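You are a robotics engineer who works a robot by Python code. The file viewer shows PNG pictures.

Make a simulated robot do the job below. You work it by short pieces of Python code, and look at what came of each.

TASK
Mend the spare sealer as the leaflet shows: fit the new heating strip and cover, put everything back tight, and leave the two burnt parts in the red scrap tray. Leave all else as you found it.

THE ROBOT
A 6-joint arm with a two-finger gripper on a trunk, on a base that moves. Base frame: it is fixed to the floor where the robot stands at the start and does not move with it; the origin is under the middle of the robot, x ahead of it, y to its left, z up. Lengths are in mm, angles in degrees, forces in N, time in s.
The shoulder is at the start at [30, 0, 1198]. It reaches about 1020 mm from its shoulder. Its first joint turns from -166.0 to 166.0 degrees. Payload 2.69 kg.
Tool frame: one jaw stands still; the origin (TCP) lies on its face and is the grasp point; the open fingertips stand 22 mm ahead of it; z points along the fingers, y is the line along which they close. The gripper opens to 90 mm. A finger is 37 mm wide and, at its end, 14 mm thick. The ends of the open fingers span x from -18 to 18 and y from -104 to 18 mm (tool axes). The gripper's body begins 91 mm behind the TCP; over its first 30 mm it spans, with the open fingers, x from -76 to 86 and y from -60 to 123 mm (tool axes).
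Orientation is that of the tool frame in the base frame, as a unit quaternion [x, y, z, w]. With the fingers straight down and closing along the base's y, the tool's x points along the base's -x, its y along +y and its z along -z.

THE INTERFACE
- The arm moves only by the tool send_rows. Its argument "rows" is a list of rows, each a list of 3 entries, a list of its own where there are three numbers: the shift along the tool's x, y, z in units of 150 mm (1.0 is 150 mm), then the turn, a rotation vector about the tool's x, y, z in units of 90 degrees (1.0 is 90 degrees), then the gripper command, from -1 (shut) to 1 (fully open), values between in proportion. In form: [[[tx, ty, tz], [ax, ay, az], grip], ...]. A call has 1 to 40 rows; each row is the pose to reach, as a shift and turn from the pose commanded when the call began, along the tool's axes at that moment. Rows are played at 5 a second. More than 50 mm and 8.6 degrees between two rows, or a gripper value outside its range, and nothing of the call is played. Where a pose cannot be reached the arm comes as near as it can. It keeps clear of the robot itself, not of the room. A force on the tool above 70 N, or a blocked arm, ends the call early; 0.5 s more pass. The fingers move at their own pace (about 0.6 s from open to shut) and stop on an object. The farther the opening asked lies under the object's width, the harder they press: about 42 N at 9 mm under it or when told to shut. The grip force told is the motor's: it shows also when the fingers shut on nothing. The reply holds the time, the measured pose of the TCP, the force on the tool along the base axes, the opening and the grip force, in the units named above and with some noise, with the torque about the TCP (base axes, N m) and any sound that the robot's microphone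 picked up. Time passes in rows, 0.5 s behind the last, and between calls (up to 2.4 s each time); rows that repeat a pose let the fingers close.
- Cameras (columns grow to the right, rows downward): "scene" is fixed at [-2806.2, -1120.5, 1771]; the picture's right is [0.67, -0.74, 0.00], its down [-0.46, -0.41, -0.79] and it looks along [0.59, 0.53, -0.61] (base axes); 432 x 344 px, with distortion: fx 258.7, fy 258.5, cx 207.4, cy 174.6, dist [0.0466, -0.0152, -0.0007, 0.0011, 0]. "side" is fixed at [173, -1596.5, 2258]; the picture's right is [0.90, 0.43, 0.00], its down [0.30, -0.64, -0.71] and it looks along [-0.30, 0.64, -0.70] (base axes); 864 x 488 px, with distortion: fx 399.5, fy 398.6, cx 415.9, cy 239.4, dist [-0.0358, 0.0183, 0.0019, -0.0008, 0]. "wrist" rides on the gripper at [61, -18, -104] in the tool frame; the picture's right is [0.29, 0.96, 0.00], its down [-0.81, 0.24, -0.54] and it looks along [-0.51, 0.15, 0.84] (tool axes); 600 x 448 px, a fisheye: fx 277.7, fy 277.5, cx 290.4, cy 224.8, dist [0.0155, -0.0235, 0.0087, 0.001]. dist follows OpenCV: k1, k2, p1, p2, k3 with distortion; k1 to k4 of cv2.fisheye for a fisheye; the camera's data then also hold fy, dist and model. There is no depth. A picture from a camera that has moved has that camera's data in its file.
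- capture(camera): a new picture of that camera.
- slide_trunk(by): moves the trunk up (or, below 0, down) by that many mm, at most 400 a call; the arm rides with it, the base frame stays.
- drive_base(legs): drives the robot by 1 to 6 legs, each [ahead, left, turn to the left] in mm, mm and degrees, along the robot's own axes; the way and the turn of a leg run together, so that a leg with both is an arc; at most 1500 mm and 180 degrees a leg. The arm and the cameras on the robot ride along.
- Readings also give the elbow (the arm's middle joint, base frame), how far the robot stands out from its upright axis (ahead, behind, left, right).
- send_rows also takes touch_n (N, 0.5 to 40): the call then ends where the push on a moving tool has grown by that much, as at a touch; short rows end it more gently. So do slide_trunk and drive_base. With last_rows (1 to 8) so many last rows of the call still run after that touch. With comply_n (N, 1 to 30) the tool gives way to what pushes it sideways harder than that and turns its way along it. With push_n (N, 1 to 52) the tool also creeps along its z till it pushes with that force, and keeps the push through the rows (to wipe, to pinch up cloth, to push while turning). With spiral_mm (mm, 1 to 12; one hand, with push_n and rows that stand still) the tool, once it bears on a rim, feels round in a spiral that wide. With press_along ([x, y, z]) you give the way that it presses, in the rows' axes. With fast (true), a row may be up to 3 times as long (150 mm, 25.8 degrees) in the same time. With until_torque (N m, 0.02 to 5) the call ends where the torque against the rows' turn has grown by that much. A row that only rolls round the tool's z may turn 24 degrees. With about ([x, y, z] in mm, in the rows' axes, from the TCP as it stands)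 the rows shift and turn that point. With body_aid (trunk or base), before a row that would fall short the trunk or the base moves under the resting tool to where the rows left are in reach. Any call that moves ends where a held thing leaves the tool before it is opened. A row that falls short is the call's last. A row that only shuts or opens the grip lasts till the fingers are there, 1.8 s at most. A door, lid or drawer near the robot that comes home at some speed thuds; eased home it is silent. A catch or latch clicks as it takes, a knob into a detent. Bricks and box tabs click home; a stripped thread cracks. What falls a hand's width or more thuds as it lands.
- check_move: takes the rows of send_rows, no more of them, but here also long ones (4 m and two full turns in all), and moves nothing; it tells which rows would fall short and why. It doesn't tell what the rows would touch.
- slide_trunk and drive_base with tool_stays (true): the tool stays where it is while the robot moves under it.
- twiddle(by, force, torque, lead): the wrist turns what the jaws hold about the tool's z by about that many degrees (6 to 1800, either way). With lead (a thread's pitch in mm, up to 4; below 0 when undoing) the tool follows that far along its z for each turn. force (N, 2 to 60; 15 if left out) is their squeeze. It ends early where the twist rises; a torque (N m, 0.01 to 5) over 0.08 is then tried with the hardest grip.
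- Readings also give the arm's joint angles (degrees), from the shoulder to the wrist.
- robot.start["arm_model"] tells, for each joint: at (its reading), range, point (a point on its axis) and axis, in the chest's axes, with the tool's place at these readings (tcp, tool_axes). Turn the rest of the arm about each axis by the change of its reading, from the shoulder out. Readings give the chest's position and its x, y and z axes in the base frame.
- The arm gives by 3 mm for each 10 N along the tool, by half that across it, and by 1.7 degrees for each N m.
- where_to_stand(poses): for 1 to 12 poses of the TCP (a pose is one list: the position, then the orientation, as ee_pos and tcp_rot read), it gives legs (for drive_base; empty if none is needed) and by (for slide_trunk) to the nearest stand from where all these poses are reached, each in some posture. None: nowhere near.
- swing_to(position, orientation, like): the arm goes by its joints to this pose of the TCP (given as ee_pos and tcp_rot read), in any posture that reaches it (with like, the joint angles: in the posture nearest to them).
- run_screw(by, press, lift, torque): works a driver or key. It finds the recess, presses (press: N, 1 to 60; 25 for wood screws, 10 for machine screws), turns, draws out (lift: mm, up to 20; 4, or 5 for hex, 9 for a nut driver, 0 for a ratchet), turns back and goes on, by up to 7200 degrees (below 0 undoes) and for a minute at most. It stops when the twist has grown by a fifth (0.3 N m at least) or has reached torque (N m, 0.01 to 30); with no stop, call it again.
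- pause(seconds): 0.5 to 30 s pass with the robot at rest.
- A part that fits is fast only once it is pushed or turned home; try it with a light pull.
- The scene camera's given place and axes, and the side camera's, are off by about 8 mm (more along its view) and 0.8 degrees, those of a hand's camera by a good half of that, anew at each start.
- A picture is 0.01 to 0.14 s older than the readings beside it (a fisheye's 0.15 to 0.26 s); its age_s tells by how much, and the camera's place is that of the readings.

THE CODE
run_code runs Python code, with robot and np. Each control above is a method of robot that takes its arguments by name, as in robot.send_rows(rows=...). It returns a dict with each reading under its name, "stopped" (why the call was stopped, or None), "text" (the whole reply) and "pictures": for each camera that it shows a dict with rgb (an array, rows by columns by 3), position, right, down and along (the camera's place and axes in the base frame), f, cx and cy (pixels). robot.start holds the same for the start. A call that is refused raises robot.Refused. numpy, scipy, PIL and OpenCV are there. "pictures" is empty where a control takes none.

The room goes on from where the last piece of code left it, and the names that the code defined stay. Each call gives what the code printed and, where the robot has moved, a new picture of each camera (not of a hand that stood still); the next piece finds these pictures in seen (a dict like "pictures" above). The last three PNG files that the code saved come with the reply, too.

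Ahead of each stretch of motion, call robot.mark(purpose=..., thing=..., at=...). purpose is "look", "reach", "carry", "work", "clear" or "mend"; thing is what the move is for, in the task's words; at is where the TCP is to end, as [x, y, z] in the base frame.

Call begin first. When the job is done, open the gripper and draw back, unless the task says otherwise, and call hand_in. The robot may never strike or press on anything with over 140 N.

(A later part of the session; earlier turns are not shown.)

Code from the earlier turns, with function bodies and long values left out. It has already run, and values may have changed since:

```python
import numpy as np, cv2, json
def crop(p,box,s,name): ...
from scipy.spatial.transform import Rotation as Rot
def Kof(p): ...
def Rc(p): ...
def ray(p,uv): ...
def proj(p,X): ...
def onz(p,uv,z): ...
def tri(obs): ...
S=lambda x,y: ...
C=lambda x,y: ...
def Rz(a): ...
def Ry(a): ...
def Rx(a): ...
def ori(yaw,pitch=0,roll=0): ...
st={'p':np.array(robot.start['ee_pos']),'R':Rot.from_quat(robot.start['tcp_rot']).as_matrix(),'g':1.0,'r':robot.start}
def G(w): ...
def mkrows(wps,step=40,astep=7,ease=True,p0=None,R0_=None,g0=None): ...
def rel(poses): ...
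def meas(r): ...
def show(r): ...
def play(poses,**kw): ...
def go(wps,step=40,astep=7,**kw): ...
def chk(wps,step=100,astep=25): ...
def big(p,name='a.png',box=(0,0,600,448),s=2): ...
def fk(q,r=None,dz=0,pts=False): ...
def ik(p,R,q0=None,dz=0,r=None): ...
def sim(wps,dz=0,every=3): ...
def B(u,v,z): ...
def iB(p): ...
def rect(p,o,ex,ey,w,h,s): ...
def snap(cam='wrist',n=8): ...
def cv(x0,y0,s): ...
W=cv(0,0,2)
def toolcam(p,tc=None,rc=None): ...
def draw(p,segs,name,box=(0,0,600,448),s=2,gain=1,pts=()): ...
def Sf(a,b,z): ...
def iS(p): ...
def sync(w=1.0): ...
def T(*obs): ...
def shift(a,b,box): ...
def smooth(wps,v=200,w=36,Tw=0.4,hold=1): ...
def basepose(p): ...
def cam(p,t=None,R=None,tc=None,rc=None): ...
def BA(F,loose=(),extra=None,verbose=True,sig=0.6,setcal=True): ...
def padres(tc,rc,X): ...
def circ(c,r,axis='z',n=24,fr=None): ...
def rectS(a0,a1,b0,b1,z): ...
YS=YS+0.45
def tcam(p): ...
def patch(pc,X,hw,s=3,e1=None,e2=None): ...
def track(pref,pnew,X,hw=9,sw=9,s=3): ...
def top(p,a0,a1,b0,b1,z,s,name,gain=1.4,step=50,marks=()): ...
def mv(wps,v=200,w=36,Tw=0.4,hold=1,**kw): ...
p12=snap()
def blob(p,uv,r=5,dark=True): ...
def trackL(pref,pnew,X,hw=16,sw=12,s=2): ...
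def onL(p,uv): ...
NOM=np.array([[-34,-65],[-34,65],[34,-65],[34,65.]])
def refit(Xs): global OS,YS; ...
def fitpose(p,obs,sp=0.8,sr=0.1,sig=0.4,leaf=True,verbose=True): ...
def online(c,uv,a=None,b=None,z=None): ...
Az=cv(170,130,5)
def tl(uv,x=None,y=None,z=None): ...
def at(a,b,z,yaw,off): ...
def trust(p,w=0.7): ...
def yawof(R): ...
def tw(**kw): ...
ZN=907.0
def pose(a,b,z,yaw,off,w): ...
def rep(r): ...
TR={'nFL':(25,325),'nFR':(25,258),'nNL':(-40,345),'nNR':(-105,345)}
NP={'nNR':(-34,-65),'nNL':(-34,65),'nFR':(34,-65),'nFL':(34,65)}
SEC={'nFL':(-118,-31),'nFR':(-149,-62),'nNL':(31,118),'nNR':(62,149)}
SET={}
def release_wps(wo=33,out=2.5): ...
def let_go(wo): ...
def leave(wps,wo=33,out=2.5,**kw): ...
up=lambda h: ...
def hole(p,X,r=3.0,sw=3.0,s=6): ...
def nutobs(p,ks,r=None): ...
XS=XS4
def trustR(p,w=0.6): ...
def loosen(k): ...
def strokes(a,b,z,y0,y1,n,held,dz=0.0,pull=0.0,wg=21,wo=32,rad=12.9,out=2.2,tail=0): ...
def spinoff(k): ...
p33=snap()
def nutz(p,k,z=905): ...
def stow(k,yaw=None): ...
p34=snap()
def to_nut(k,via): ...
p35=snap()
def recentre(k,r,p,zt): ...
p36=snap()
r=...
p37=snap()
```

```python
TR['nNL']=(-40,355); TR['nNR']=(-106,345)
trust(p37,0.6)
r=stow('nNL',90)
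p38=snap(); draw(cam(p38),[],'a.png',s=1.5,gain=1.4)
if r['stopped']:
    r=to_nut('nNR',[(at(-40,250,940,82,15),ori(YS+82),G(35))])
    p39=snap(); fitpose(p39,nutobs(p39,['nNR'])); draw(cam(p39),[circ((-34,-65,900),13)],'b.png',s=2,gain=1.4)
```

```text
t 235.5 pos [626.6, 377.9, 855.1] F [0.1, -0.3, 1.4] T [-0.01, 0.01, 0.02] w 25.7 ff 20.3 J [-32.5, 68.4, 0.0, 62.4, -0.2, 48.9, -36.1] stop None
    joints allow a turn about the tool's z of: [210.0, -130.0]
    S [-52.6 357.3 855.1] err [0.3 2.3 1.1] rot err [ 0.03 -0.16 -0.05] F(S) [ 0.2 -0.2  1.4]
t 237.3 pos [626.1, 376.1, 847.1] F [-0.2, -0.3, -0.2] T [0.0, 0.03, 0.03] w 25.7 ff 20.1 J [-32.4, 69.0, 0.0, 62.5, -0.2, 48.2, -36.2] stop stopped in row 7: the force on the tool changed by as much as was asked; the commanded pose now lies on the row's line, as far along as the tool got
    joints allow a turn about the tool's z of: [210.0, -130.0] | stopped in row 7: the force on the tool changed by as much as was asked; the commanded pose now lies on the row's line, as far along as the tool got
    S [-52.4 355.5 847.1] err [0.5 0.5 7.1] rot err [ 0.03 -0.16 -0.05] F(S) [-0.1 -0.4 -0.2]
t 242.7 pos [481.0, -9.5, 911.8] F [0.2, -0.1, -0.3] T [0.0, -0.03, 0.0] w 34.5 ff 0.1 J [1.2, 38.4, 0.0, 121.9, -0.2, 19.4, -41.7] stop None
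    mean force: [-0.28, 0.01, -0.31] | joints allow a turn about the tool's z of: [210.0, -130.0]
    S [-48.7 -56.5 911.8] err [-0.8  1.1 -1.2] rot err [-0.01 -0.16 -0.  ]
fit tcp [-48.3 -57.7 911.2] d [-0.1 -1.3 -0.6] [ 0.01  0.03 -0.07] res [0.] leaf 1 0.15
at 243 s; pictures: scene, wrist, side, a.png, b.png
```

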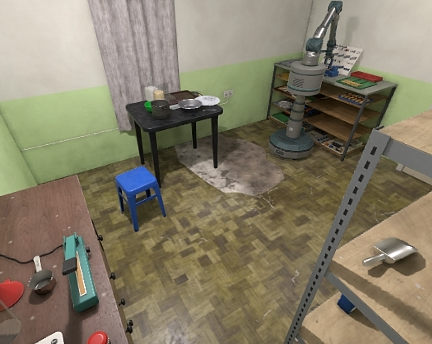

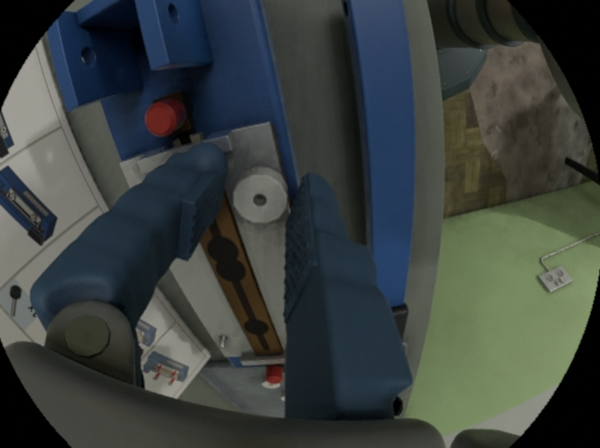

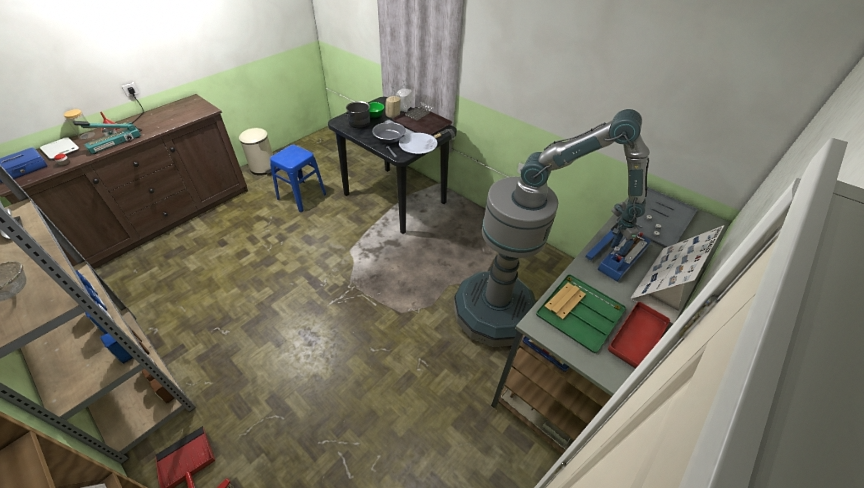

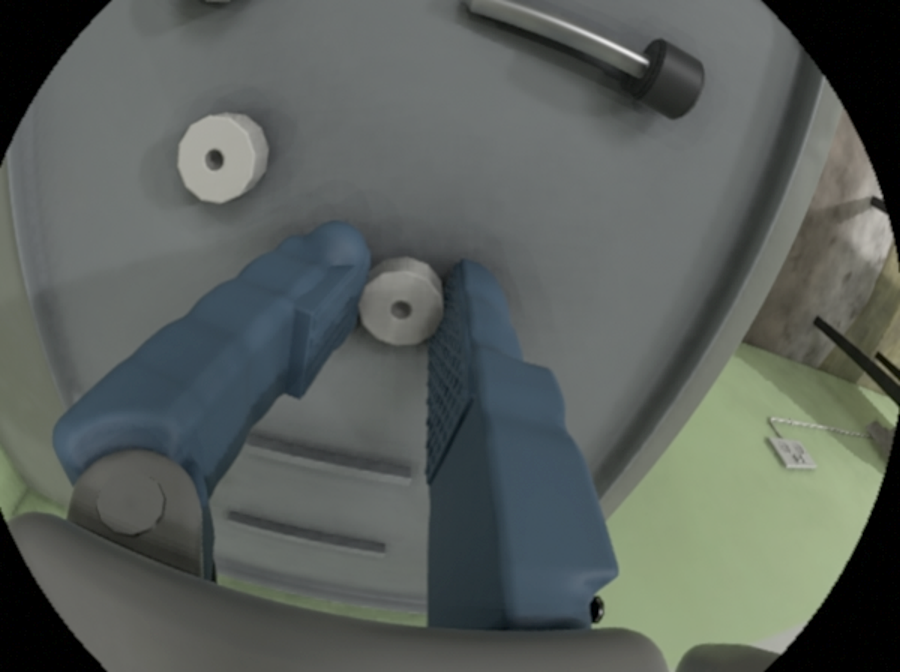

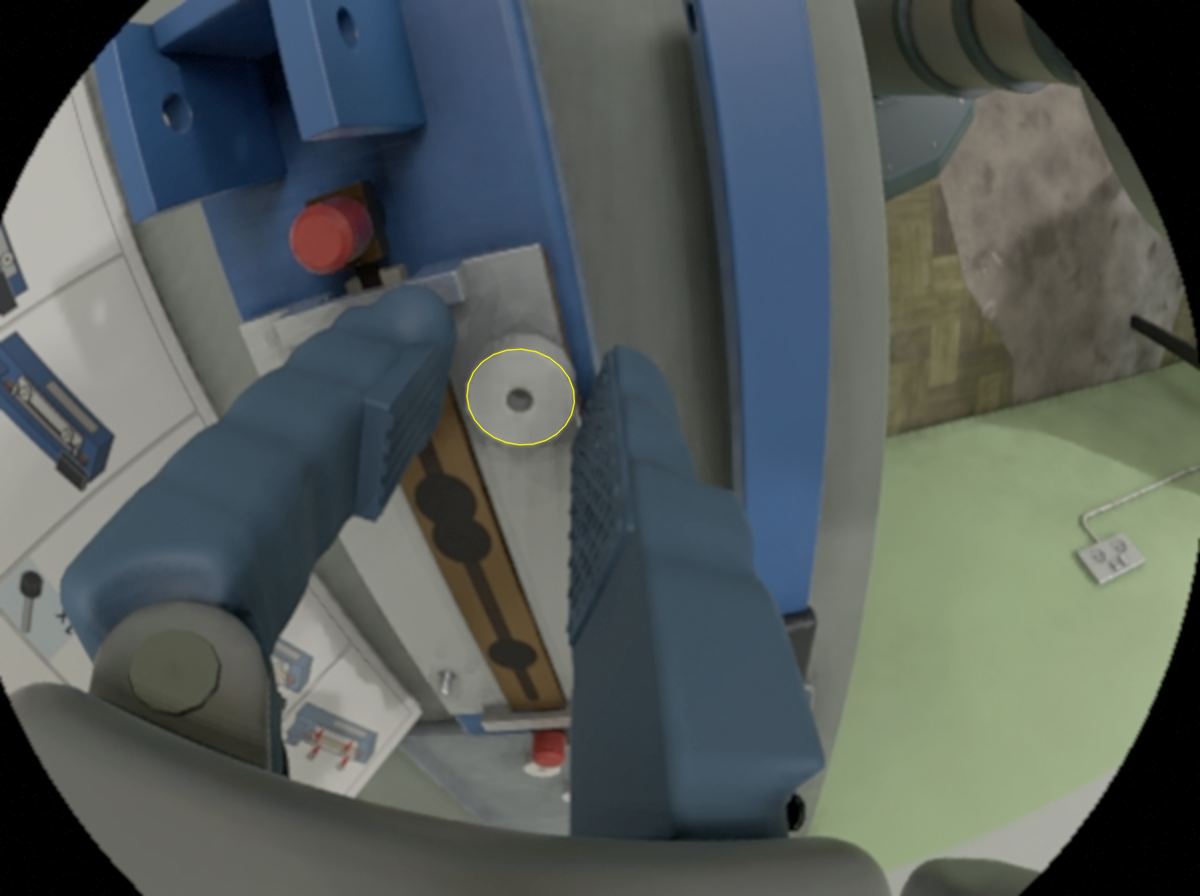

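```python
c=cam(p39)
print([online(c,W(410,286),z=z) for z in (897,900,903,906)],online(c,W(462,302),z=894.3),online(c,W(458,270),z=894.3))
# ball end centre from the jaw's several angles
PV=np.array([0,-45.5,-82.]); ob=[(-30.5,cv(20,100,5)(345,238),19),(-8.6,cv(100,110,5)(325,222),20.6),(-0.3,cv(120,120,5)(370,205),21.4),(6.2,cv(170,110,5)(228,285),22),(12,Az(325,218),22.4)]
tc=tcam(p12)
A_=np.zeros((3,3));b_=np.zeros(3)
for th,uv,rr in ob:
    Rj=Rx(th); o=PV+Rj@(tc['position']-PV); d=Rj@ray(tc,uv); M=np.eye(3)-np.outer(d,d);A_+=M;b_+=M@o
Xb=np.linalg.solve(A_,b_);print('ball',Xb,[ (proj(tc,PV+Rx(-th)@(Xb-PV))-uv).round(1) for th,uv,rr in ob],22*np.linalg.norm(Xb-tc['position'])/278)
draw(c,[],'a.png',(130,80,300,240),6,1.6)
```

```text
[array([-15.2, -97.2, 897. ]), array([-16.3, -97.8, 900. ]), array([-17.5, -98.5, 903. ]), array([-18.6, -99.1, 906. ])] [-25.4 -89.9 894.3] [-26.6 -97.6 894.3]
ball [  7.09 -52.96  20.17] [array([1.6, 4.3]), array([0.2, 0.6]), array([-0.5, -1. ]), array([-0.1, -1.7]), array([ 0. , -2.5])] 11.25593317332408
at 243 s; pictures: a.png
```

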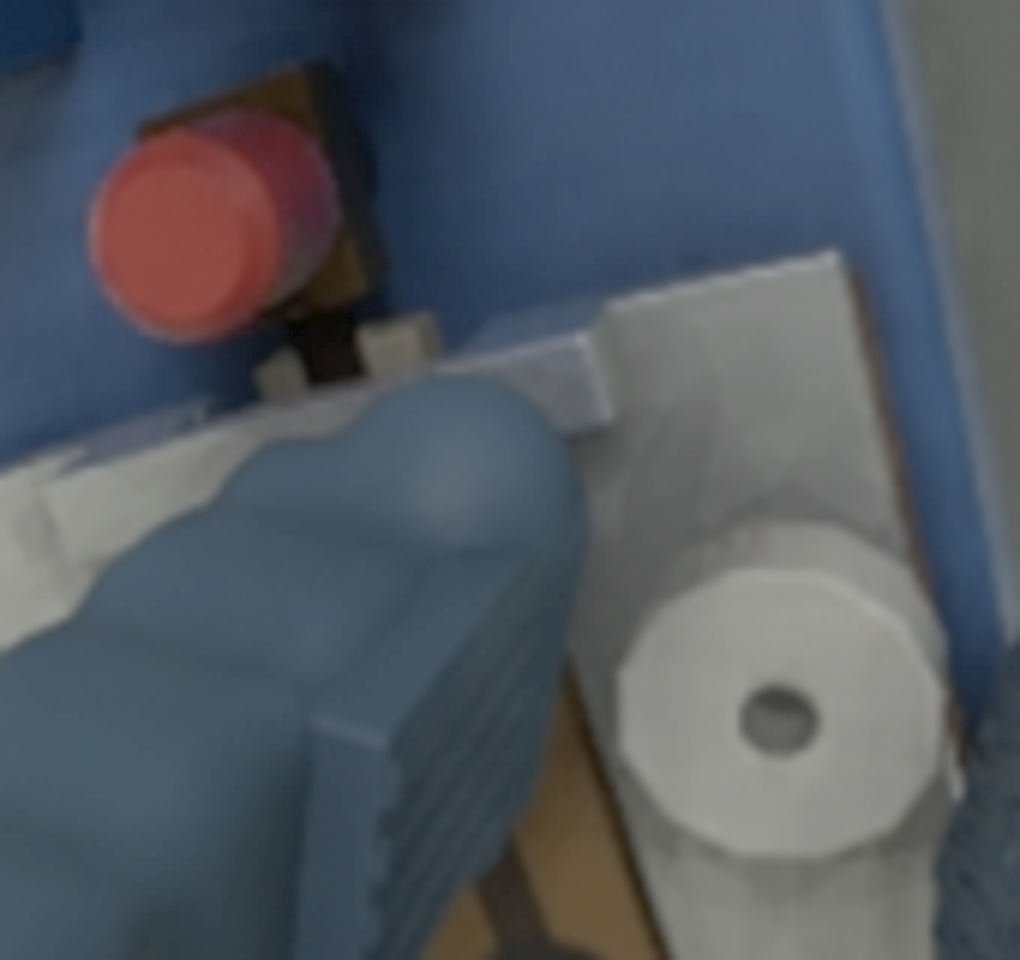

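```python
SEC={'nFL':(-105,-29),'nFR':(-151,-75),'nNL':(29,105),'nNR':(75,151)}
trust(p39,0.85); trustR(p39)
def loosen(k):
    a,b=NP[k];y0,y1=SEC[k]
    robot.mark(purpose='work',thing='thumb nut',at=at(a,b,ZN,y1,13).tolist())
    ps=smooth([(at(a,b,911.5,y0,15),ori(YS+y0),G(32)),(at(a,b,ZN+.3,y0,15),None,None),(at(a,b,ZN+.3,y0,12.9),None,None,10)],v=25,Tw=0.2,hold=1)
    ps+=[pose(a,b,ZN+.3,y0,12.9,20)]
    ps+=[pose(a,b,ZN+.3,yy,12.9,20) for yy in y0+np.array([3,8,15,23,31.5,40,48.5,57,65,71,75,76])]; ps+=[ps[-1]]*3
    r=play(ps,until_torque=0.55); rep(r); return r
def spinoff(k):
    a,b=NP[k];y0,y1=SEC[k]; z=ZN+0.2
    for i,n in enumerate((3,3,3,3,2)):
        r=play(strokes(a,b,z,y0,y1,n,True,dz=0.1,pull=3.0 if i==4 else 0,tail=3 if i==4 else 0),fast=True); rep(r); z+=0.3
        if r['stopped']: return r
    return r
r=loosen('nNR')
p40=snap(); fitpose(p40,nutobs(p40,['nNR'])); draw(cam(p40),[circ((-34,-65,900),13)],'b.png',s=2,gain=1.4)
if not r['stopped']:
    recentre('nNR',r,p40,ZN)
    r=spinoff('nNR')
p41=snap(); fitpose(p41,[]); draw(cam(p41),[circ((-34,-65,900),13)],'a.png',s=2,gain=1.4); print(nutz(p41,'nNR'))
```

```text
t 247.6 pos [481.3, -30.5, 907.0] F [-2.4, -2.3, 0.1] T [-0.01, -0.01, 0.07] w 25.0 ff 23.1 J [3.8, 39.3, 0.0, 121.1, 0.2, 19.7, -133.5] stop None
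    mean force: [-1.7, -1.69, 0.16] | joints allow a turn about the tool's z of: [300.0, -40.0]
    yaw 150.6 centre [-34.5 -64.8 907. ] meanF(S) [-1.  -2.2  0.2]
fit tcp [-39.2 -75.4 907.3] d [ 0.2  0.3 -0.1] [ 0. -0. -0.] res [0.04] leaf 0 
    cmd offset [ 1.2  1.2 -0. ]
t 257.3 pos [481.3, -30.1, 908.1] F [2.2, -2.3, 0.5] T [-0.01, 0.02, -0.06] w 25.9 ff 20.9 J [3.8, 39.1, 0.0, 121.6, 0.2, 19.0, -134.1] stop None
    joints allow a turn about the tool's z of: [300.0, -40.0]
    yaw 151.2 centre [-34.8 -64.3 908.1] meanF(S) None
t 266.6 pos [481.3, -29.8, 908.5] F [1.7, -0.3, 0.0] T [0.04, -0.06, 0.0] w 24.9 ff 18.5 J [3.9, 39.0, 0.0, 121.6, 0.4, 19.1, -134.2] stop None
    joints allow a turn about the tool's z of: [300.0, -40.0]
    yaw 151.0 centre [-34.8 -64.1 908.5] meanF(S) None
t 276.4 pos [480.8, -31.1, 908.4] F [0.2, -2.0, 3.7] T [0.01, 0.03, -0.08] w 25.6 ff 20.5 J [4.0, 39.0, 0.0, 121.6, 0.7, 19.1, -134.5] stop None
    joints allow a turn about the tool's z of: [300.0, -40.0]
    yaw 151.0 centre [-34.8 -65.5 908.4] meanF(S) None
t 286.3 pos [480.5, -29.7, 909.9] F [-0.8, 0.8, -0.5] T [0.03, -0.02, -0.03] w 25.1 ff 19.1 J [4.0, 38.9, 0.0, 121.6, 0.8, 19.4, -134.7] stop None
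    joints allow a turn about the tool's z of: [300.0, -40.0]
    yaw 151.0 centre [-35.6 -64.3 909.9] meanF(S) None
t 293.2 pos [478.8, -29.3, 912.4] F [1.6, 0.8, 0.0] T [0.03, -0.03, -0.01] w 25.1 ff 18.5 J [3.9, 38.5, 0.0, 121.6, 0.3, 19.9, -133.9] stop None
    mean force: [1.6, -0.36, -0.02] | joints allow a turn about the tool's z of: [300.0, -40.0]
    yaw 150.8 centre [-37.3 -64.5 912.4] meanF(S) [ 1.6  0.2 -0. ]
(array([-34.1, -65.2, 911.2]), 0.38)
at 293 s; pictures: scene, wrist, side, b.png, a.png
```

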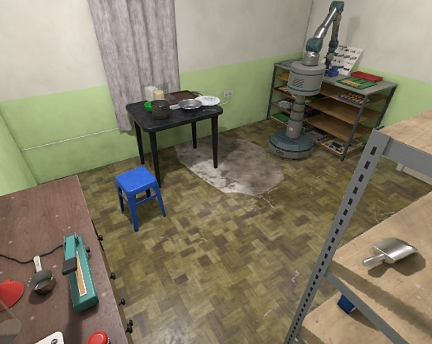

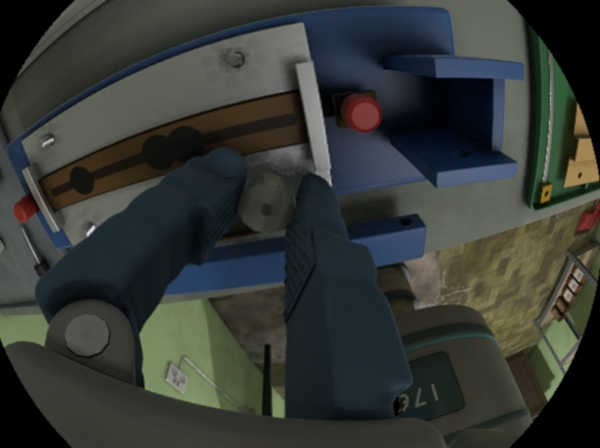

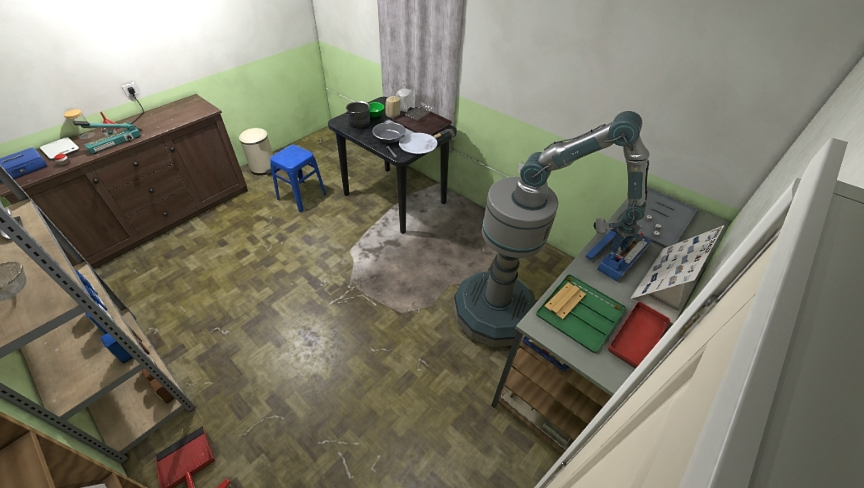

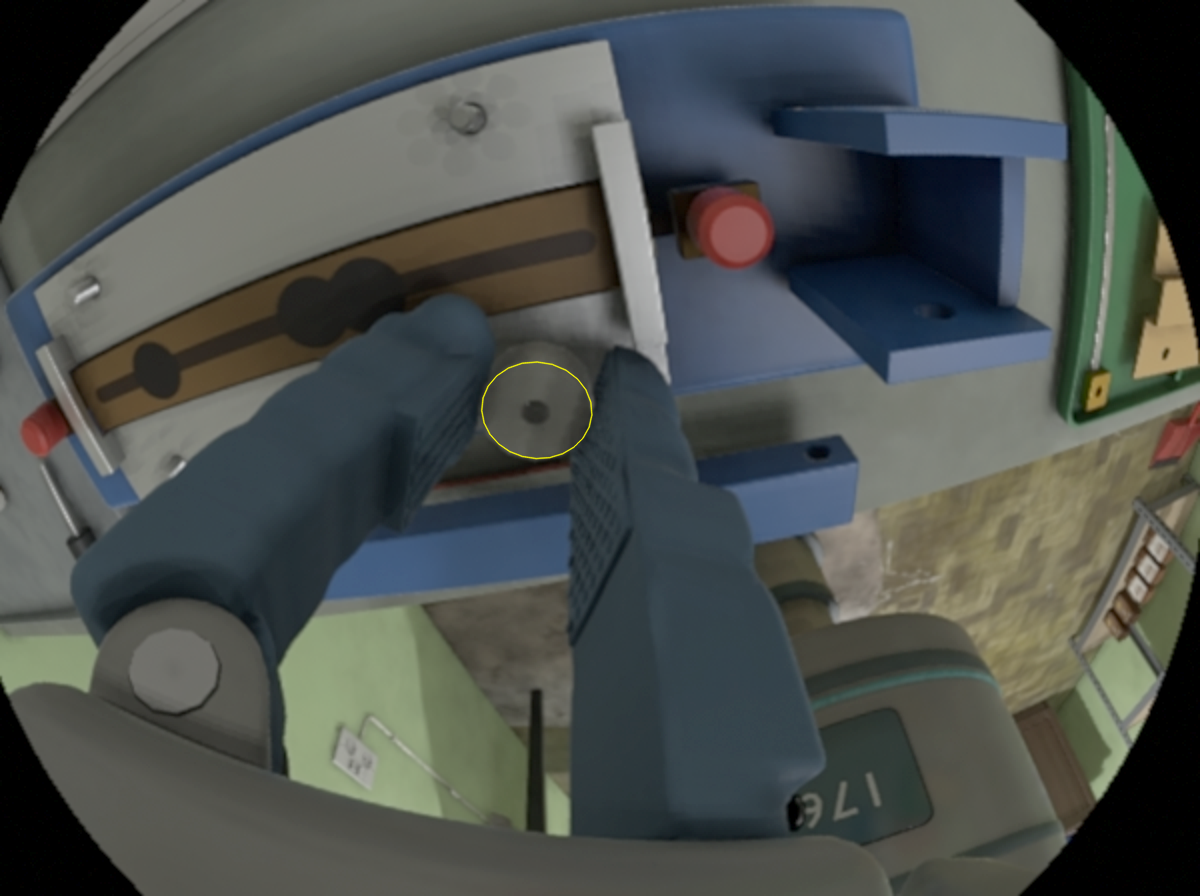

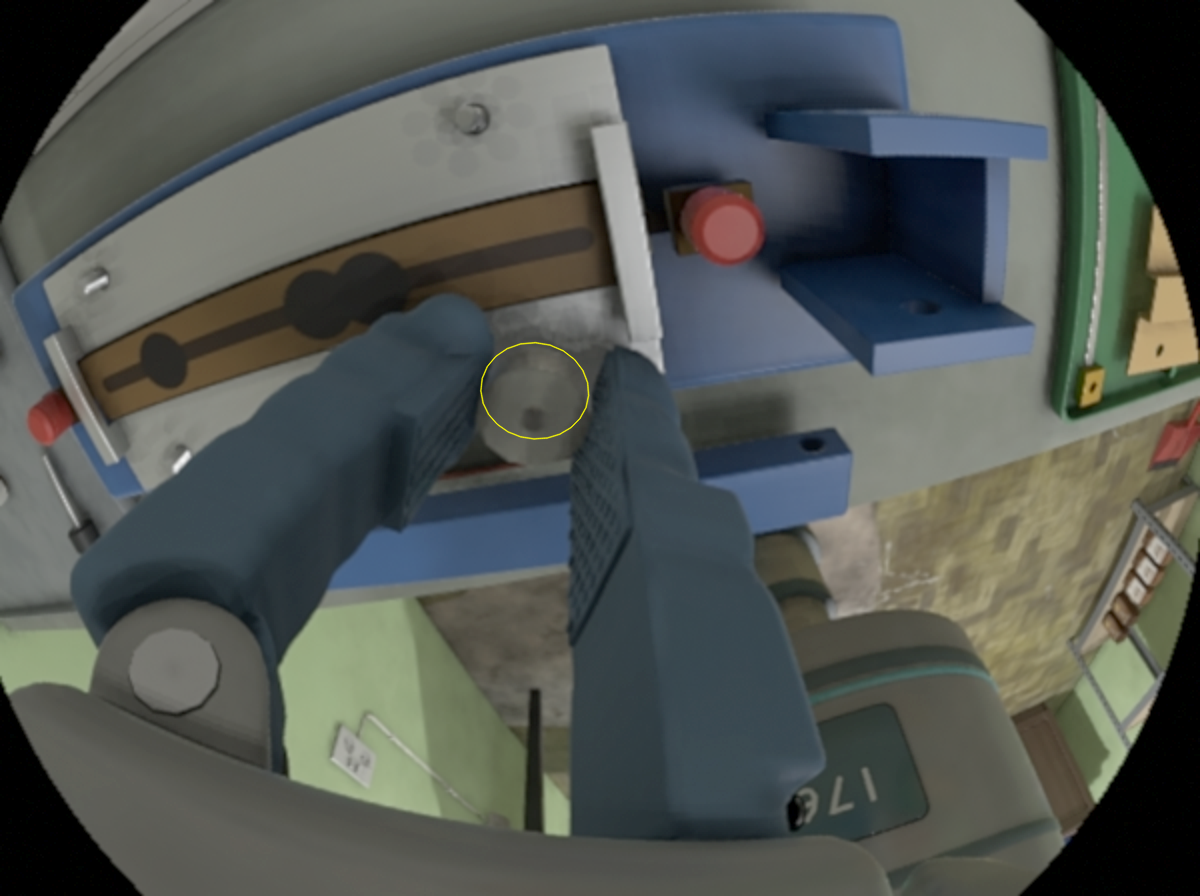

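```python
for nm,X in [('stud',Sf(34,-65,890)),('burn',Sf(0,-25,887)),('burn2',Sf(0,55,887)),('cap',Sf(0,-115,903)),('cheek',Sf(20,-132,931)),('strip(bg)',XS['stripN']),('cov(bg)',XS['covNL']),('armhole(bg)',Sf(-97,-153,850))]:
    uv,off,sc=track(p40,p41,X,hw=12,sw=6);print(nm,off,round(sc,2))
print(iS(basepose(p41)[0]),iS(st['p']))
```

```text
stud [-2.91  0.11] 0.99
burn [-2.94  0.17] 0.95
burn2 [-2.03  0.08] 1.0
cap [-3.08  0.48] 0.99
cheek [-3.25  0.01] 0.98
strip(bg) [-1.89  0.06] 0.99
cov(bg) [-1.97 -0.06] 1.0
armhole(bg) [-1.7   0.45] 0.99
[-42.06 -75.55 912.1 ] [-40.25 -76.28 911.6 ]
at 293 s; pictures: none, as the robot has not moved
```

```python
r=stow('nNR',90)
p42=snap(); draw(cam(p42),[],'a.png',s=1.5,gain=1.4)
```

```text
t 297.8 pos [559.3, 389.4, 854.0] F [-0.3, 0.0, -0.4] T [0.02, 0.04, 0.01] w 25.1 ff 18.9 J [-36.5, 62.1, 0.0, 76.9, 0.1, 40.6, -32.3] stop None
    joints allow a turn about the tool's z of: [200.0, -140.0]
    S [-119.5  343.8  854. ] err [-0.6 -1.2  0. ] rot err [ 0.25 -0.04 -0.3 ] F(S) [-0.3 -0.1 -0.4]
t 299.9 pos [558.9, 391.3, 846.8] F [-0.5, 0.4, -0.1] T [0.02, 0.02, 0.01] w 25.1 ff 19.4 J [-36.5, 63.1, 0.0, 76.5, 0.1, 40.0, -32.3] stop stopped in row 8: the force on the tool changed by as much as was asked; the commanded pose now lies on the row's line, as far along as the tool got
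    joints allow a turn about the tool's z of: [200.0, -140.0] | stopped in row 8: the force on the tool changed by as much as was asked; the commanded pose now lies on the row's line, as far along as the tool got
    S [-120.6  345.4  846.8] err [-1.7  0.4  6.8] rot err [ 0.25 -0.04 -0.3 ] F(S) [-0.6  0.2 -0.1]
at 300 s; pictures: scene, wrist, side, a.png
```

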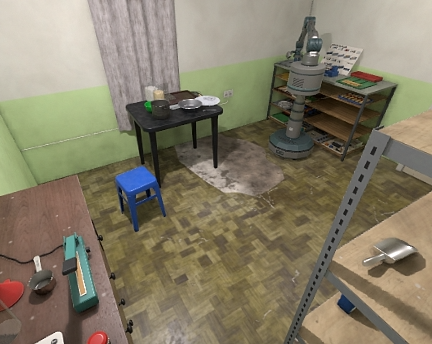

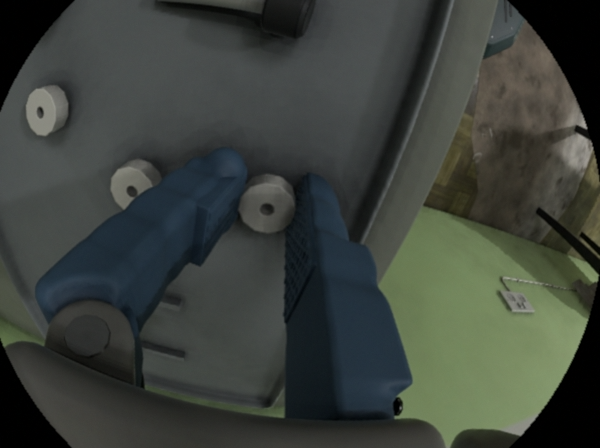

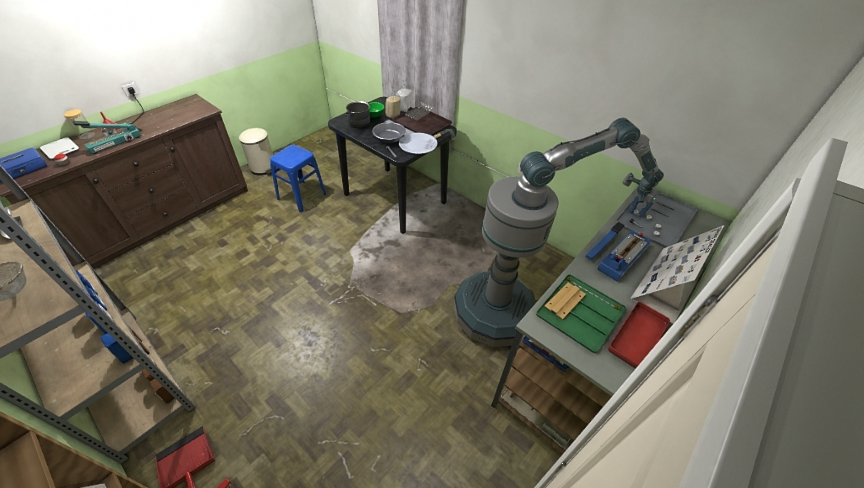

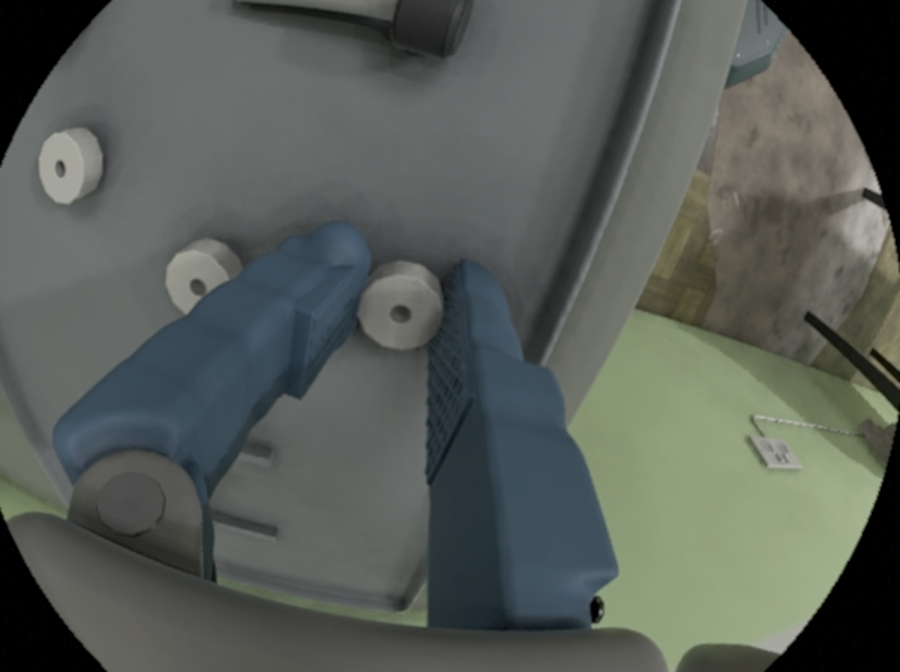

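```python
robot.mark(purpose='reach',thing='clamp frame',at=Sf(28,99,898).tolist())
r=leave([(up(35),None,None,120),(Sf(-60,260,935),ori(YS+65),G(25)),(Sf(28,100.5,945),ori(YS),G(12)),(Sf(28,100.5,922),None,None,70)],v=220,w=40,hold=2)
p43=snap(); fitpose(p43,[]); draw(cam(p43),[rectS(-26,26,90.5,98.3,893.6),rectS(-44.5,44.5,-98.3,98.3,883.5),circ((0,115,902),8)]+[circ((a,b,894),2.5) for a,b in NOM],'a.png',s=2,gain=1.4)
```

```text
t 304.8 pos [609.1, 110.3, 920.1] F [-0.6, 1.5, 0.4] T [0.01, -0.02, 0.02] w 11.9 ff 0.1 J [-10.8, 48.3, 0.0, 95.2, -0.1, 36.3, 32.2] stop None
    mean force: [-0.08, -0.33, 0.41] | joints allow a turn about the tool's z of: [140.0, -200.0]
    S [ 27.6 101.4 920.1] err [-0.4  0.9 -1.9] rot err [ 0.02 -0.11 -0.06]
fit tcp [ 26.4 100.5 920.6] d [-0.7 -1.1  0.6] [-0.03 -0.01 -0.1 ] res [] leaf 3 0.1
at 305 s; pictures: scene, wrist, side, a.png
```

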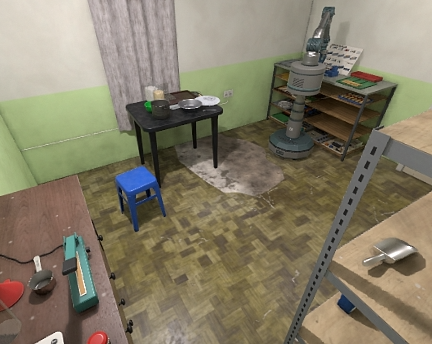

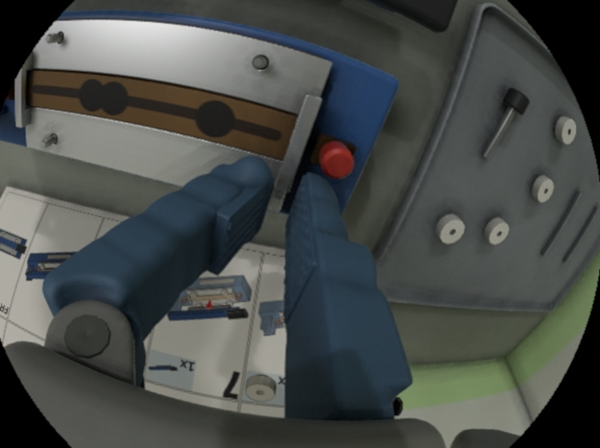

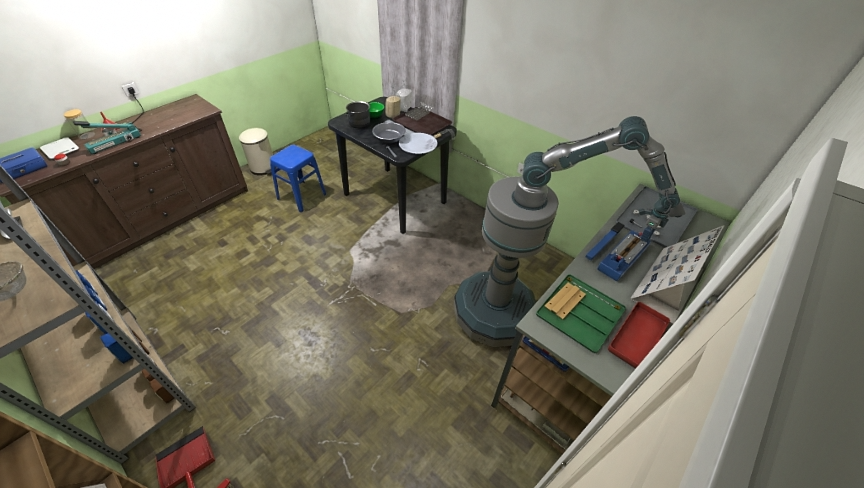

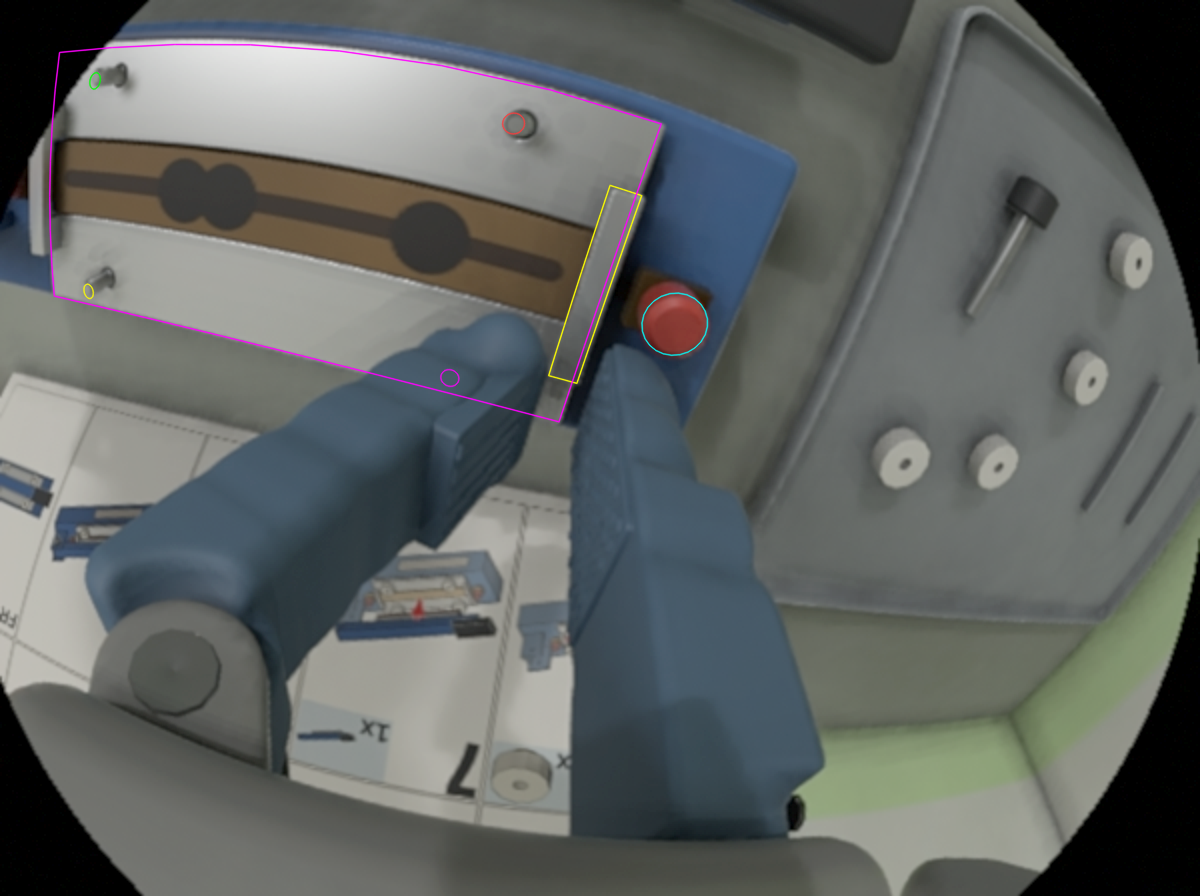

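```python
sg=[rectS(-26,26,90.5,98.3,893.6),rectS(-44.5,44.5,-98.3,98.3,883.5),circ((0,115,902),8)]+[circ((a,b,894),3) for a,b in NOM]+[circ((a,b,883.5),4) for a,b in NOM]
draw(cam(p43),sg,'a.png',(230,40,380,220),6,1.5);draw(cam(p43),sg,'b.png',(0,10,100,170),6,1.5)
print(iS(p43['fit'][0]))
```

```text
[ 26.4  100.45 920.56]
at 305 s; pictures: a.png, b.png
```

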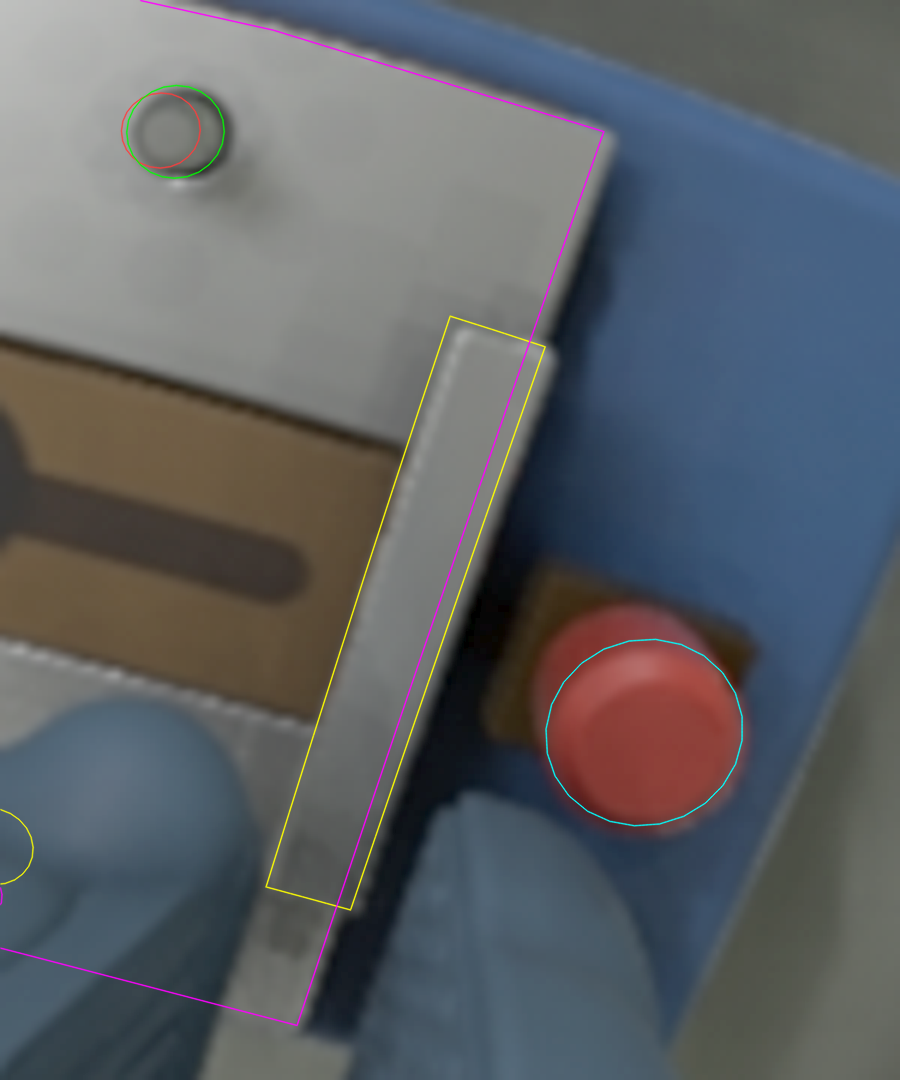

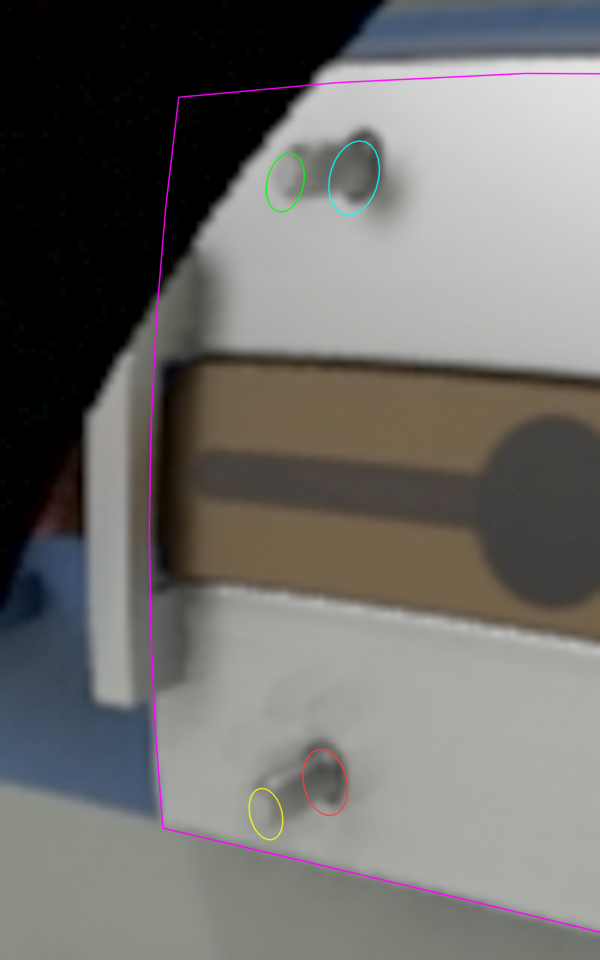

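```python
c=cam(p43);Aa=cv(230,40,6);Ab=cv(0,10,6)
S1=[online(c,Aa(167,131),z=894),online(c,Ab(293,174),z=894),online(c,Ab(272,803),z=894)]
H1=[online(c,Aa(183,133),z=883.5),online(c,Ab(360,168),z=883.5),online(c,Ab(326,773),z=883.5)]
print(S1,H1,online(c,Aa(648,748),z=903),'bridge',[online(c,Aa(*uv),z=893.6) for uv in [(461,328),(557,354),(362,912)]],online(c,Aa(615,133),z=883.5))
def rigid(A,Nn):
    A=np.array(A)[:,:2];Nn=np.array(Nn,float);ca,cn=A.mean(0),Nn.mean(0);A0=A-ca;N0=Nn-cn
    th=np.arctan2((N0[:,0]*A0[:,1]-N0[:,1]*A0[:,0]).sum(),(N0*A0).sum());Rr=Rz(np.degrees(th))[:2,:2];t=ca-Rr@cn
    return t,np.degrees(th),(A-(Nn@Rr.T+t)).round(1)
print(rigid(S1,[(-34,65),(-34,-65),(34,-65)]));t_,th_,res=rigid(H1,[(-34,65),(-34,-65),(34,-65)]);print(t_,th_,res)
```

```text
[array([-34.1,  65.5, 894. ]), array([-34.8, -63.8, 894. ]), array([ 32.5, -63.7, 894. ])] [array([-34. ,  65.7, 883.5]), array([-35. , -64.1, 883.5]), array([ 32.8, -64.7, 883.5])] [  0.7 115.4 903. ] bridge [array([-25.3,  91.6, 893.6]), array([-25.7,  99.4, 893.6]), array([ 25.9,  99.4, 893.6])] [-44.7  99.3 883.5]
(array([-0.69,  0.94]), np.float64(-0.28412760012504173), array([[ 0.3, -0.6],
       [ 0.2,  0.1],
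       [-0.5,  0.5]]))
[-0.56  0.54] -0.4719128336276616 [[ 0.  -0.1]
 [ 0.1  0.1]
 [-0.1  0. ]]
at 305 s; pictures: none, as the robot has not moved
```

```python
OS=Sf(-0.6,0.6,0); YS+=-0.42
trust(p43,0.85); trustR(p43,0.6)
r=mv([(Sf(28,100.4,912),ori(YS),G(12),20),(Sf(28,100.4,895),None,None,10)],touch_n=2.5,hold=1,Tw=0.2)
p44=snap(); fitpose(p44,[]); draw(cam(p44),[rectS(-25.7,25.7,91,98.8,893.6),circ((0,115,902),8),circ((-34,65,883.5),4)],'a.png',(200,40,380,240),5,1.6)
```

```text
t 307.7 pos [608.7, 109.5, 897.8] F [0.4, 0.0, 0.7] T [0.01, 0.02, 0.02] w 11.9 ff 0.1 J [-10.7, 50.9, 0.0, 94.3, -0.1, 34.5, 32.1] stop stopped in row 12: the force on the tool changed by as much as was asked; the commanded pose now lies on the row's line, as far along as the tool got
    joints allow a turn about the tool's z of: [140.0, -200.0] | stopped in row 12: the force on the tool changed by as much as was asked; the commanded pose now lies on the row's line, as far along as the tool got
    S [ 27.4 100.1 897.8] err [-0.6 -0.3  2.8] rot err [ 0.02 -0.11  0.36] F(S) [0.4 0.1 0.7]
fit tcp [ 28.  100.1 897.9] d [-0.1  0.   0.1] [ 0.   -0.   -0.01] res [] leaf 2 0.05
at 308 s; pictures: scene, wrist, side, a.png
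```

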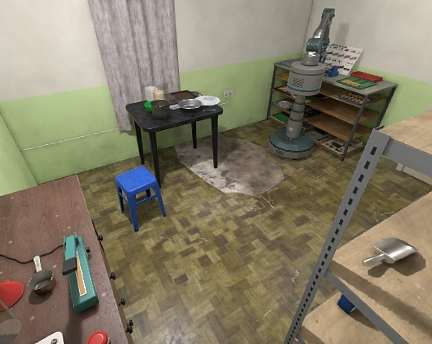

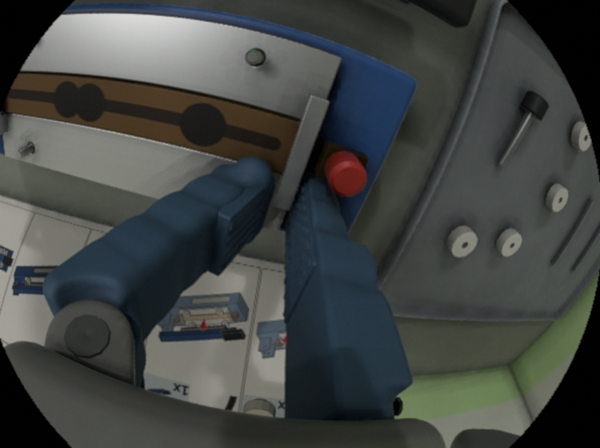

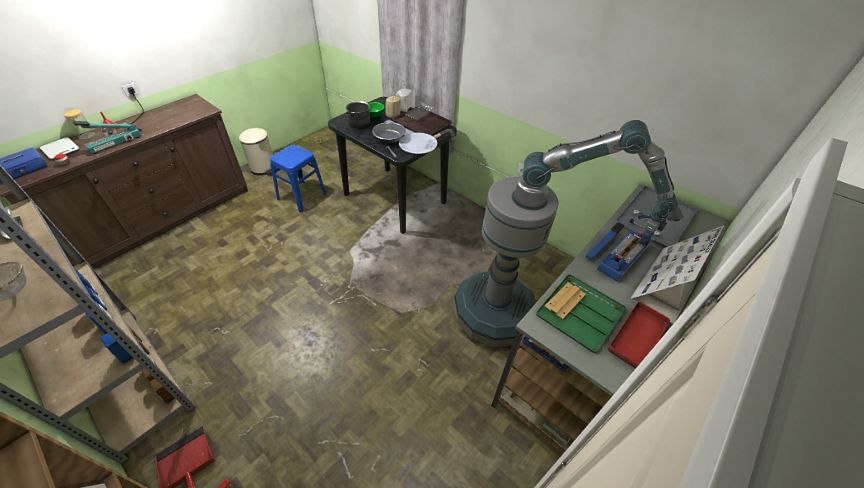

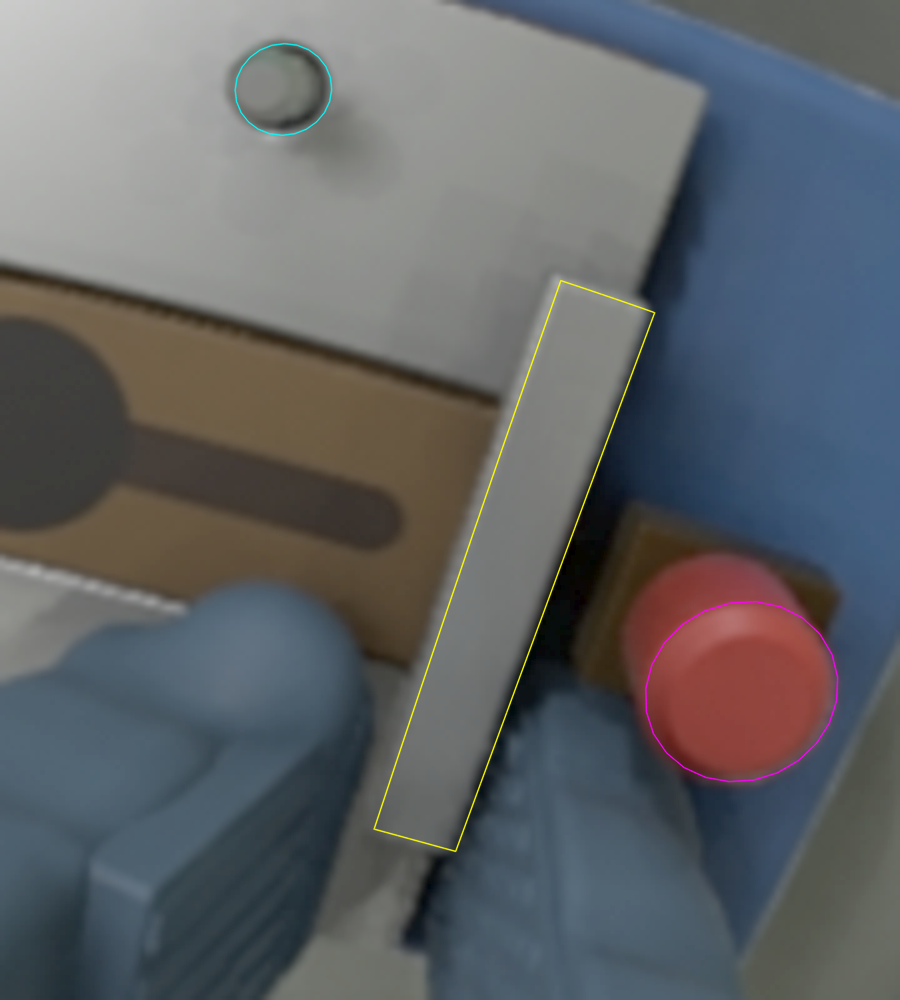

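```python
st['p']=p44['fit'][0]+Rz(YS)@[0,0.5,-0.2]; trustR(p44,0.8)
r=mv([(Sf(28,98.9,897.6),ori(YS),G(12),5),(Sf(28,98.8,897.2),None,G(7),2),(None,None,G(0))],hold=4,Tw=0.2)
p45=snap(); fitpose(p45,[]); draw(cam(p45),[rectS(-25.7,25.7,91,98.8,893.6),circ((0,115,902),8),circ((-34,65,883.5),4)],'a.png',(200,40,380,240),5,1.6)
```

```text
t 309.9 pos [608.8, 107.5, 897.1] F [-1.0, 0.1, 4.5] T [0.25, -0.11, 0.1] w 7.4 ff 41.7 J [-10.5, 50.7, 0.0, 94.8, 0.6, 34.1, 31.6] stop None
    mean force: [-1.64, -0.16, 4.24] | joints allow a turn about the tool's z of: [140.0, -200.0]
    S [ 28.2  98.3 897.1] err [ 0.2 -0.5 -0.1] rot err [ 0.45  0.09 -0.11] F(S) [-1.  -0.3  4.5]
fit tcp [ 27.4  98.  897.7] d [-0.2 -0.6  0.4] [-0.01 -0.01 -0.05] res [] leaf 2 0.09
at 310 s; pictures: scene, wrist, side, a.png
```

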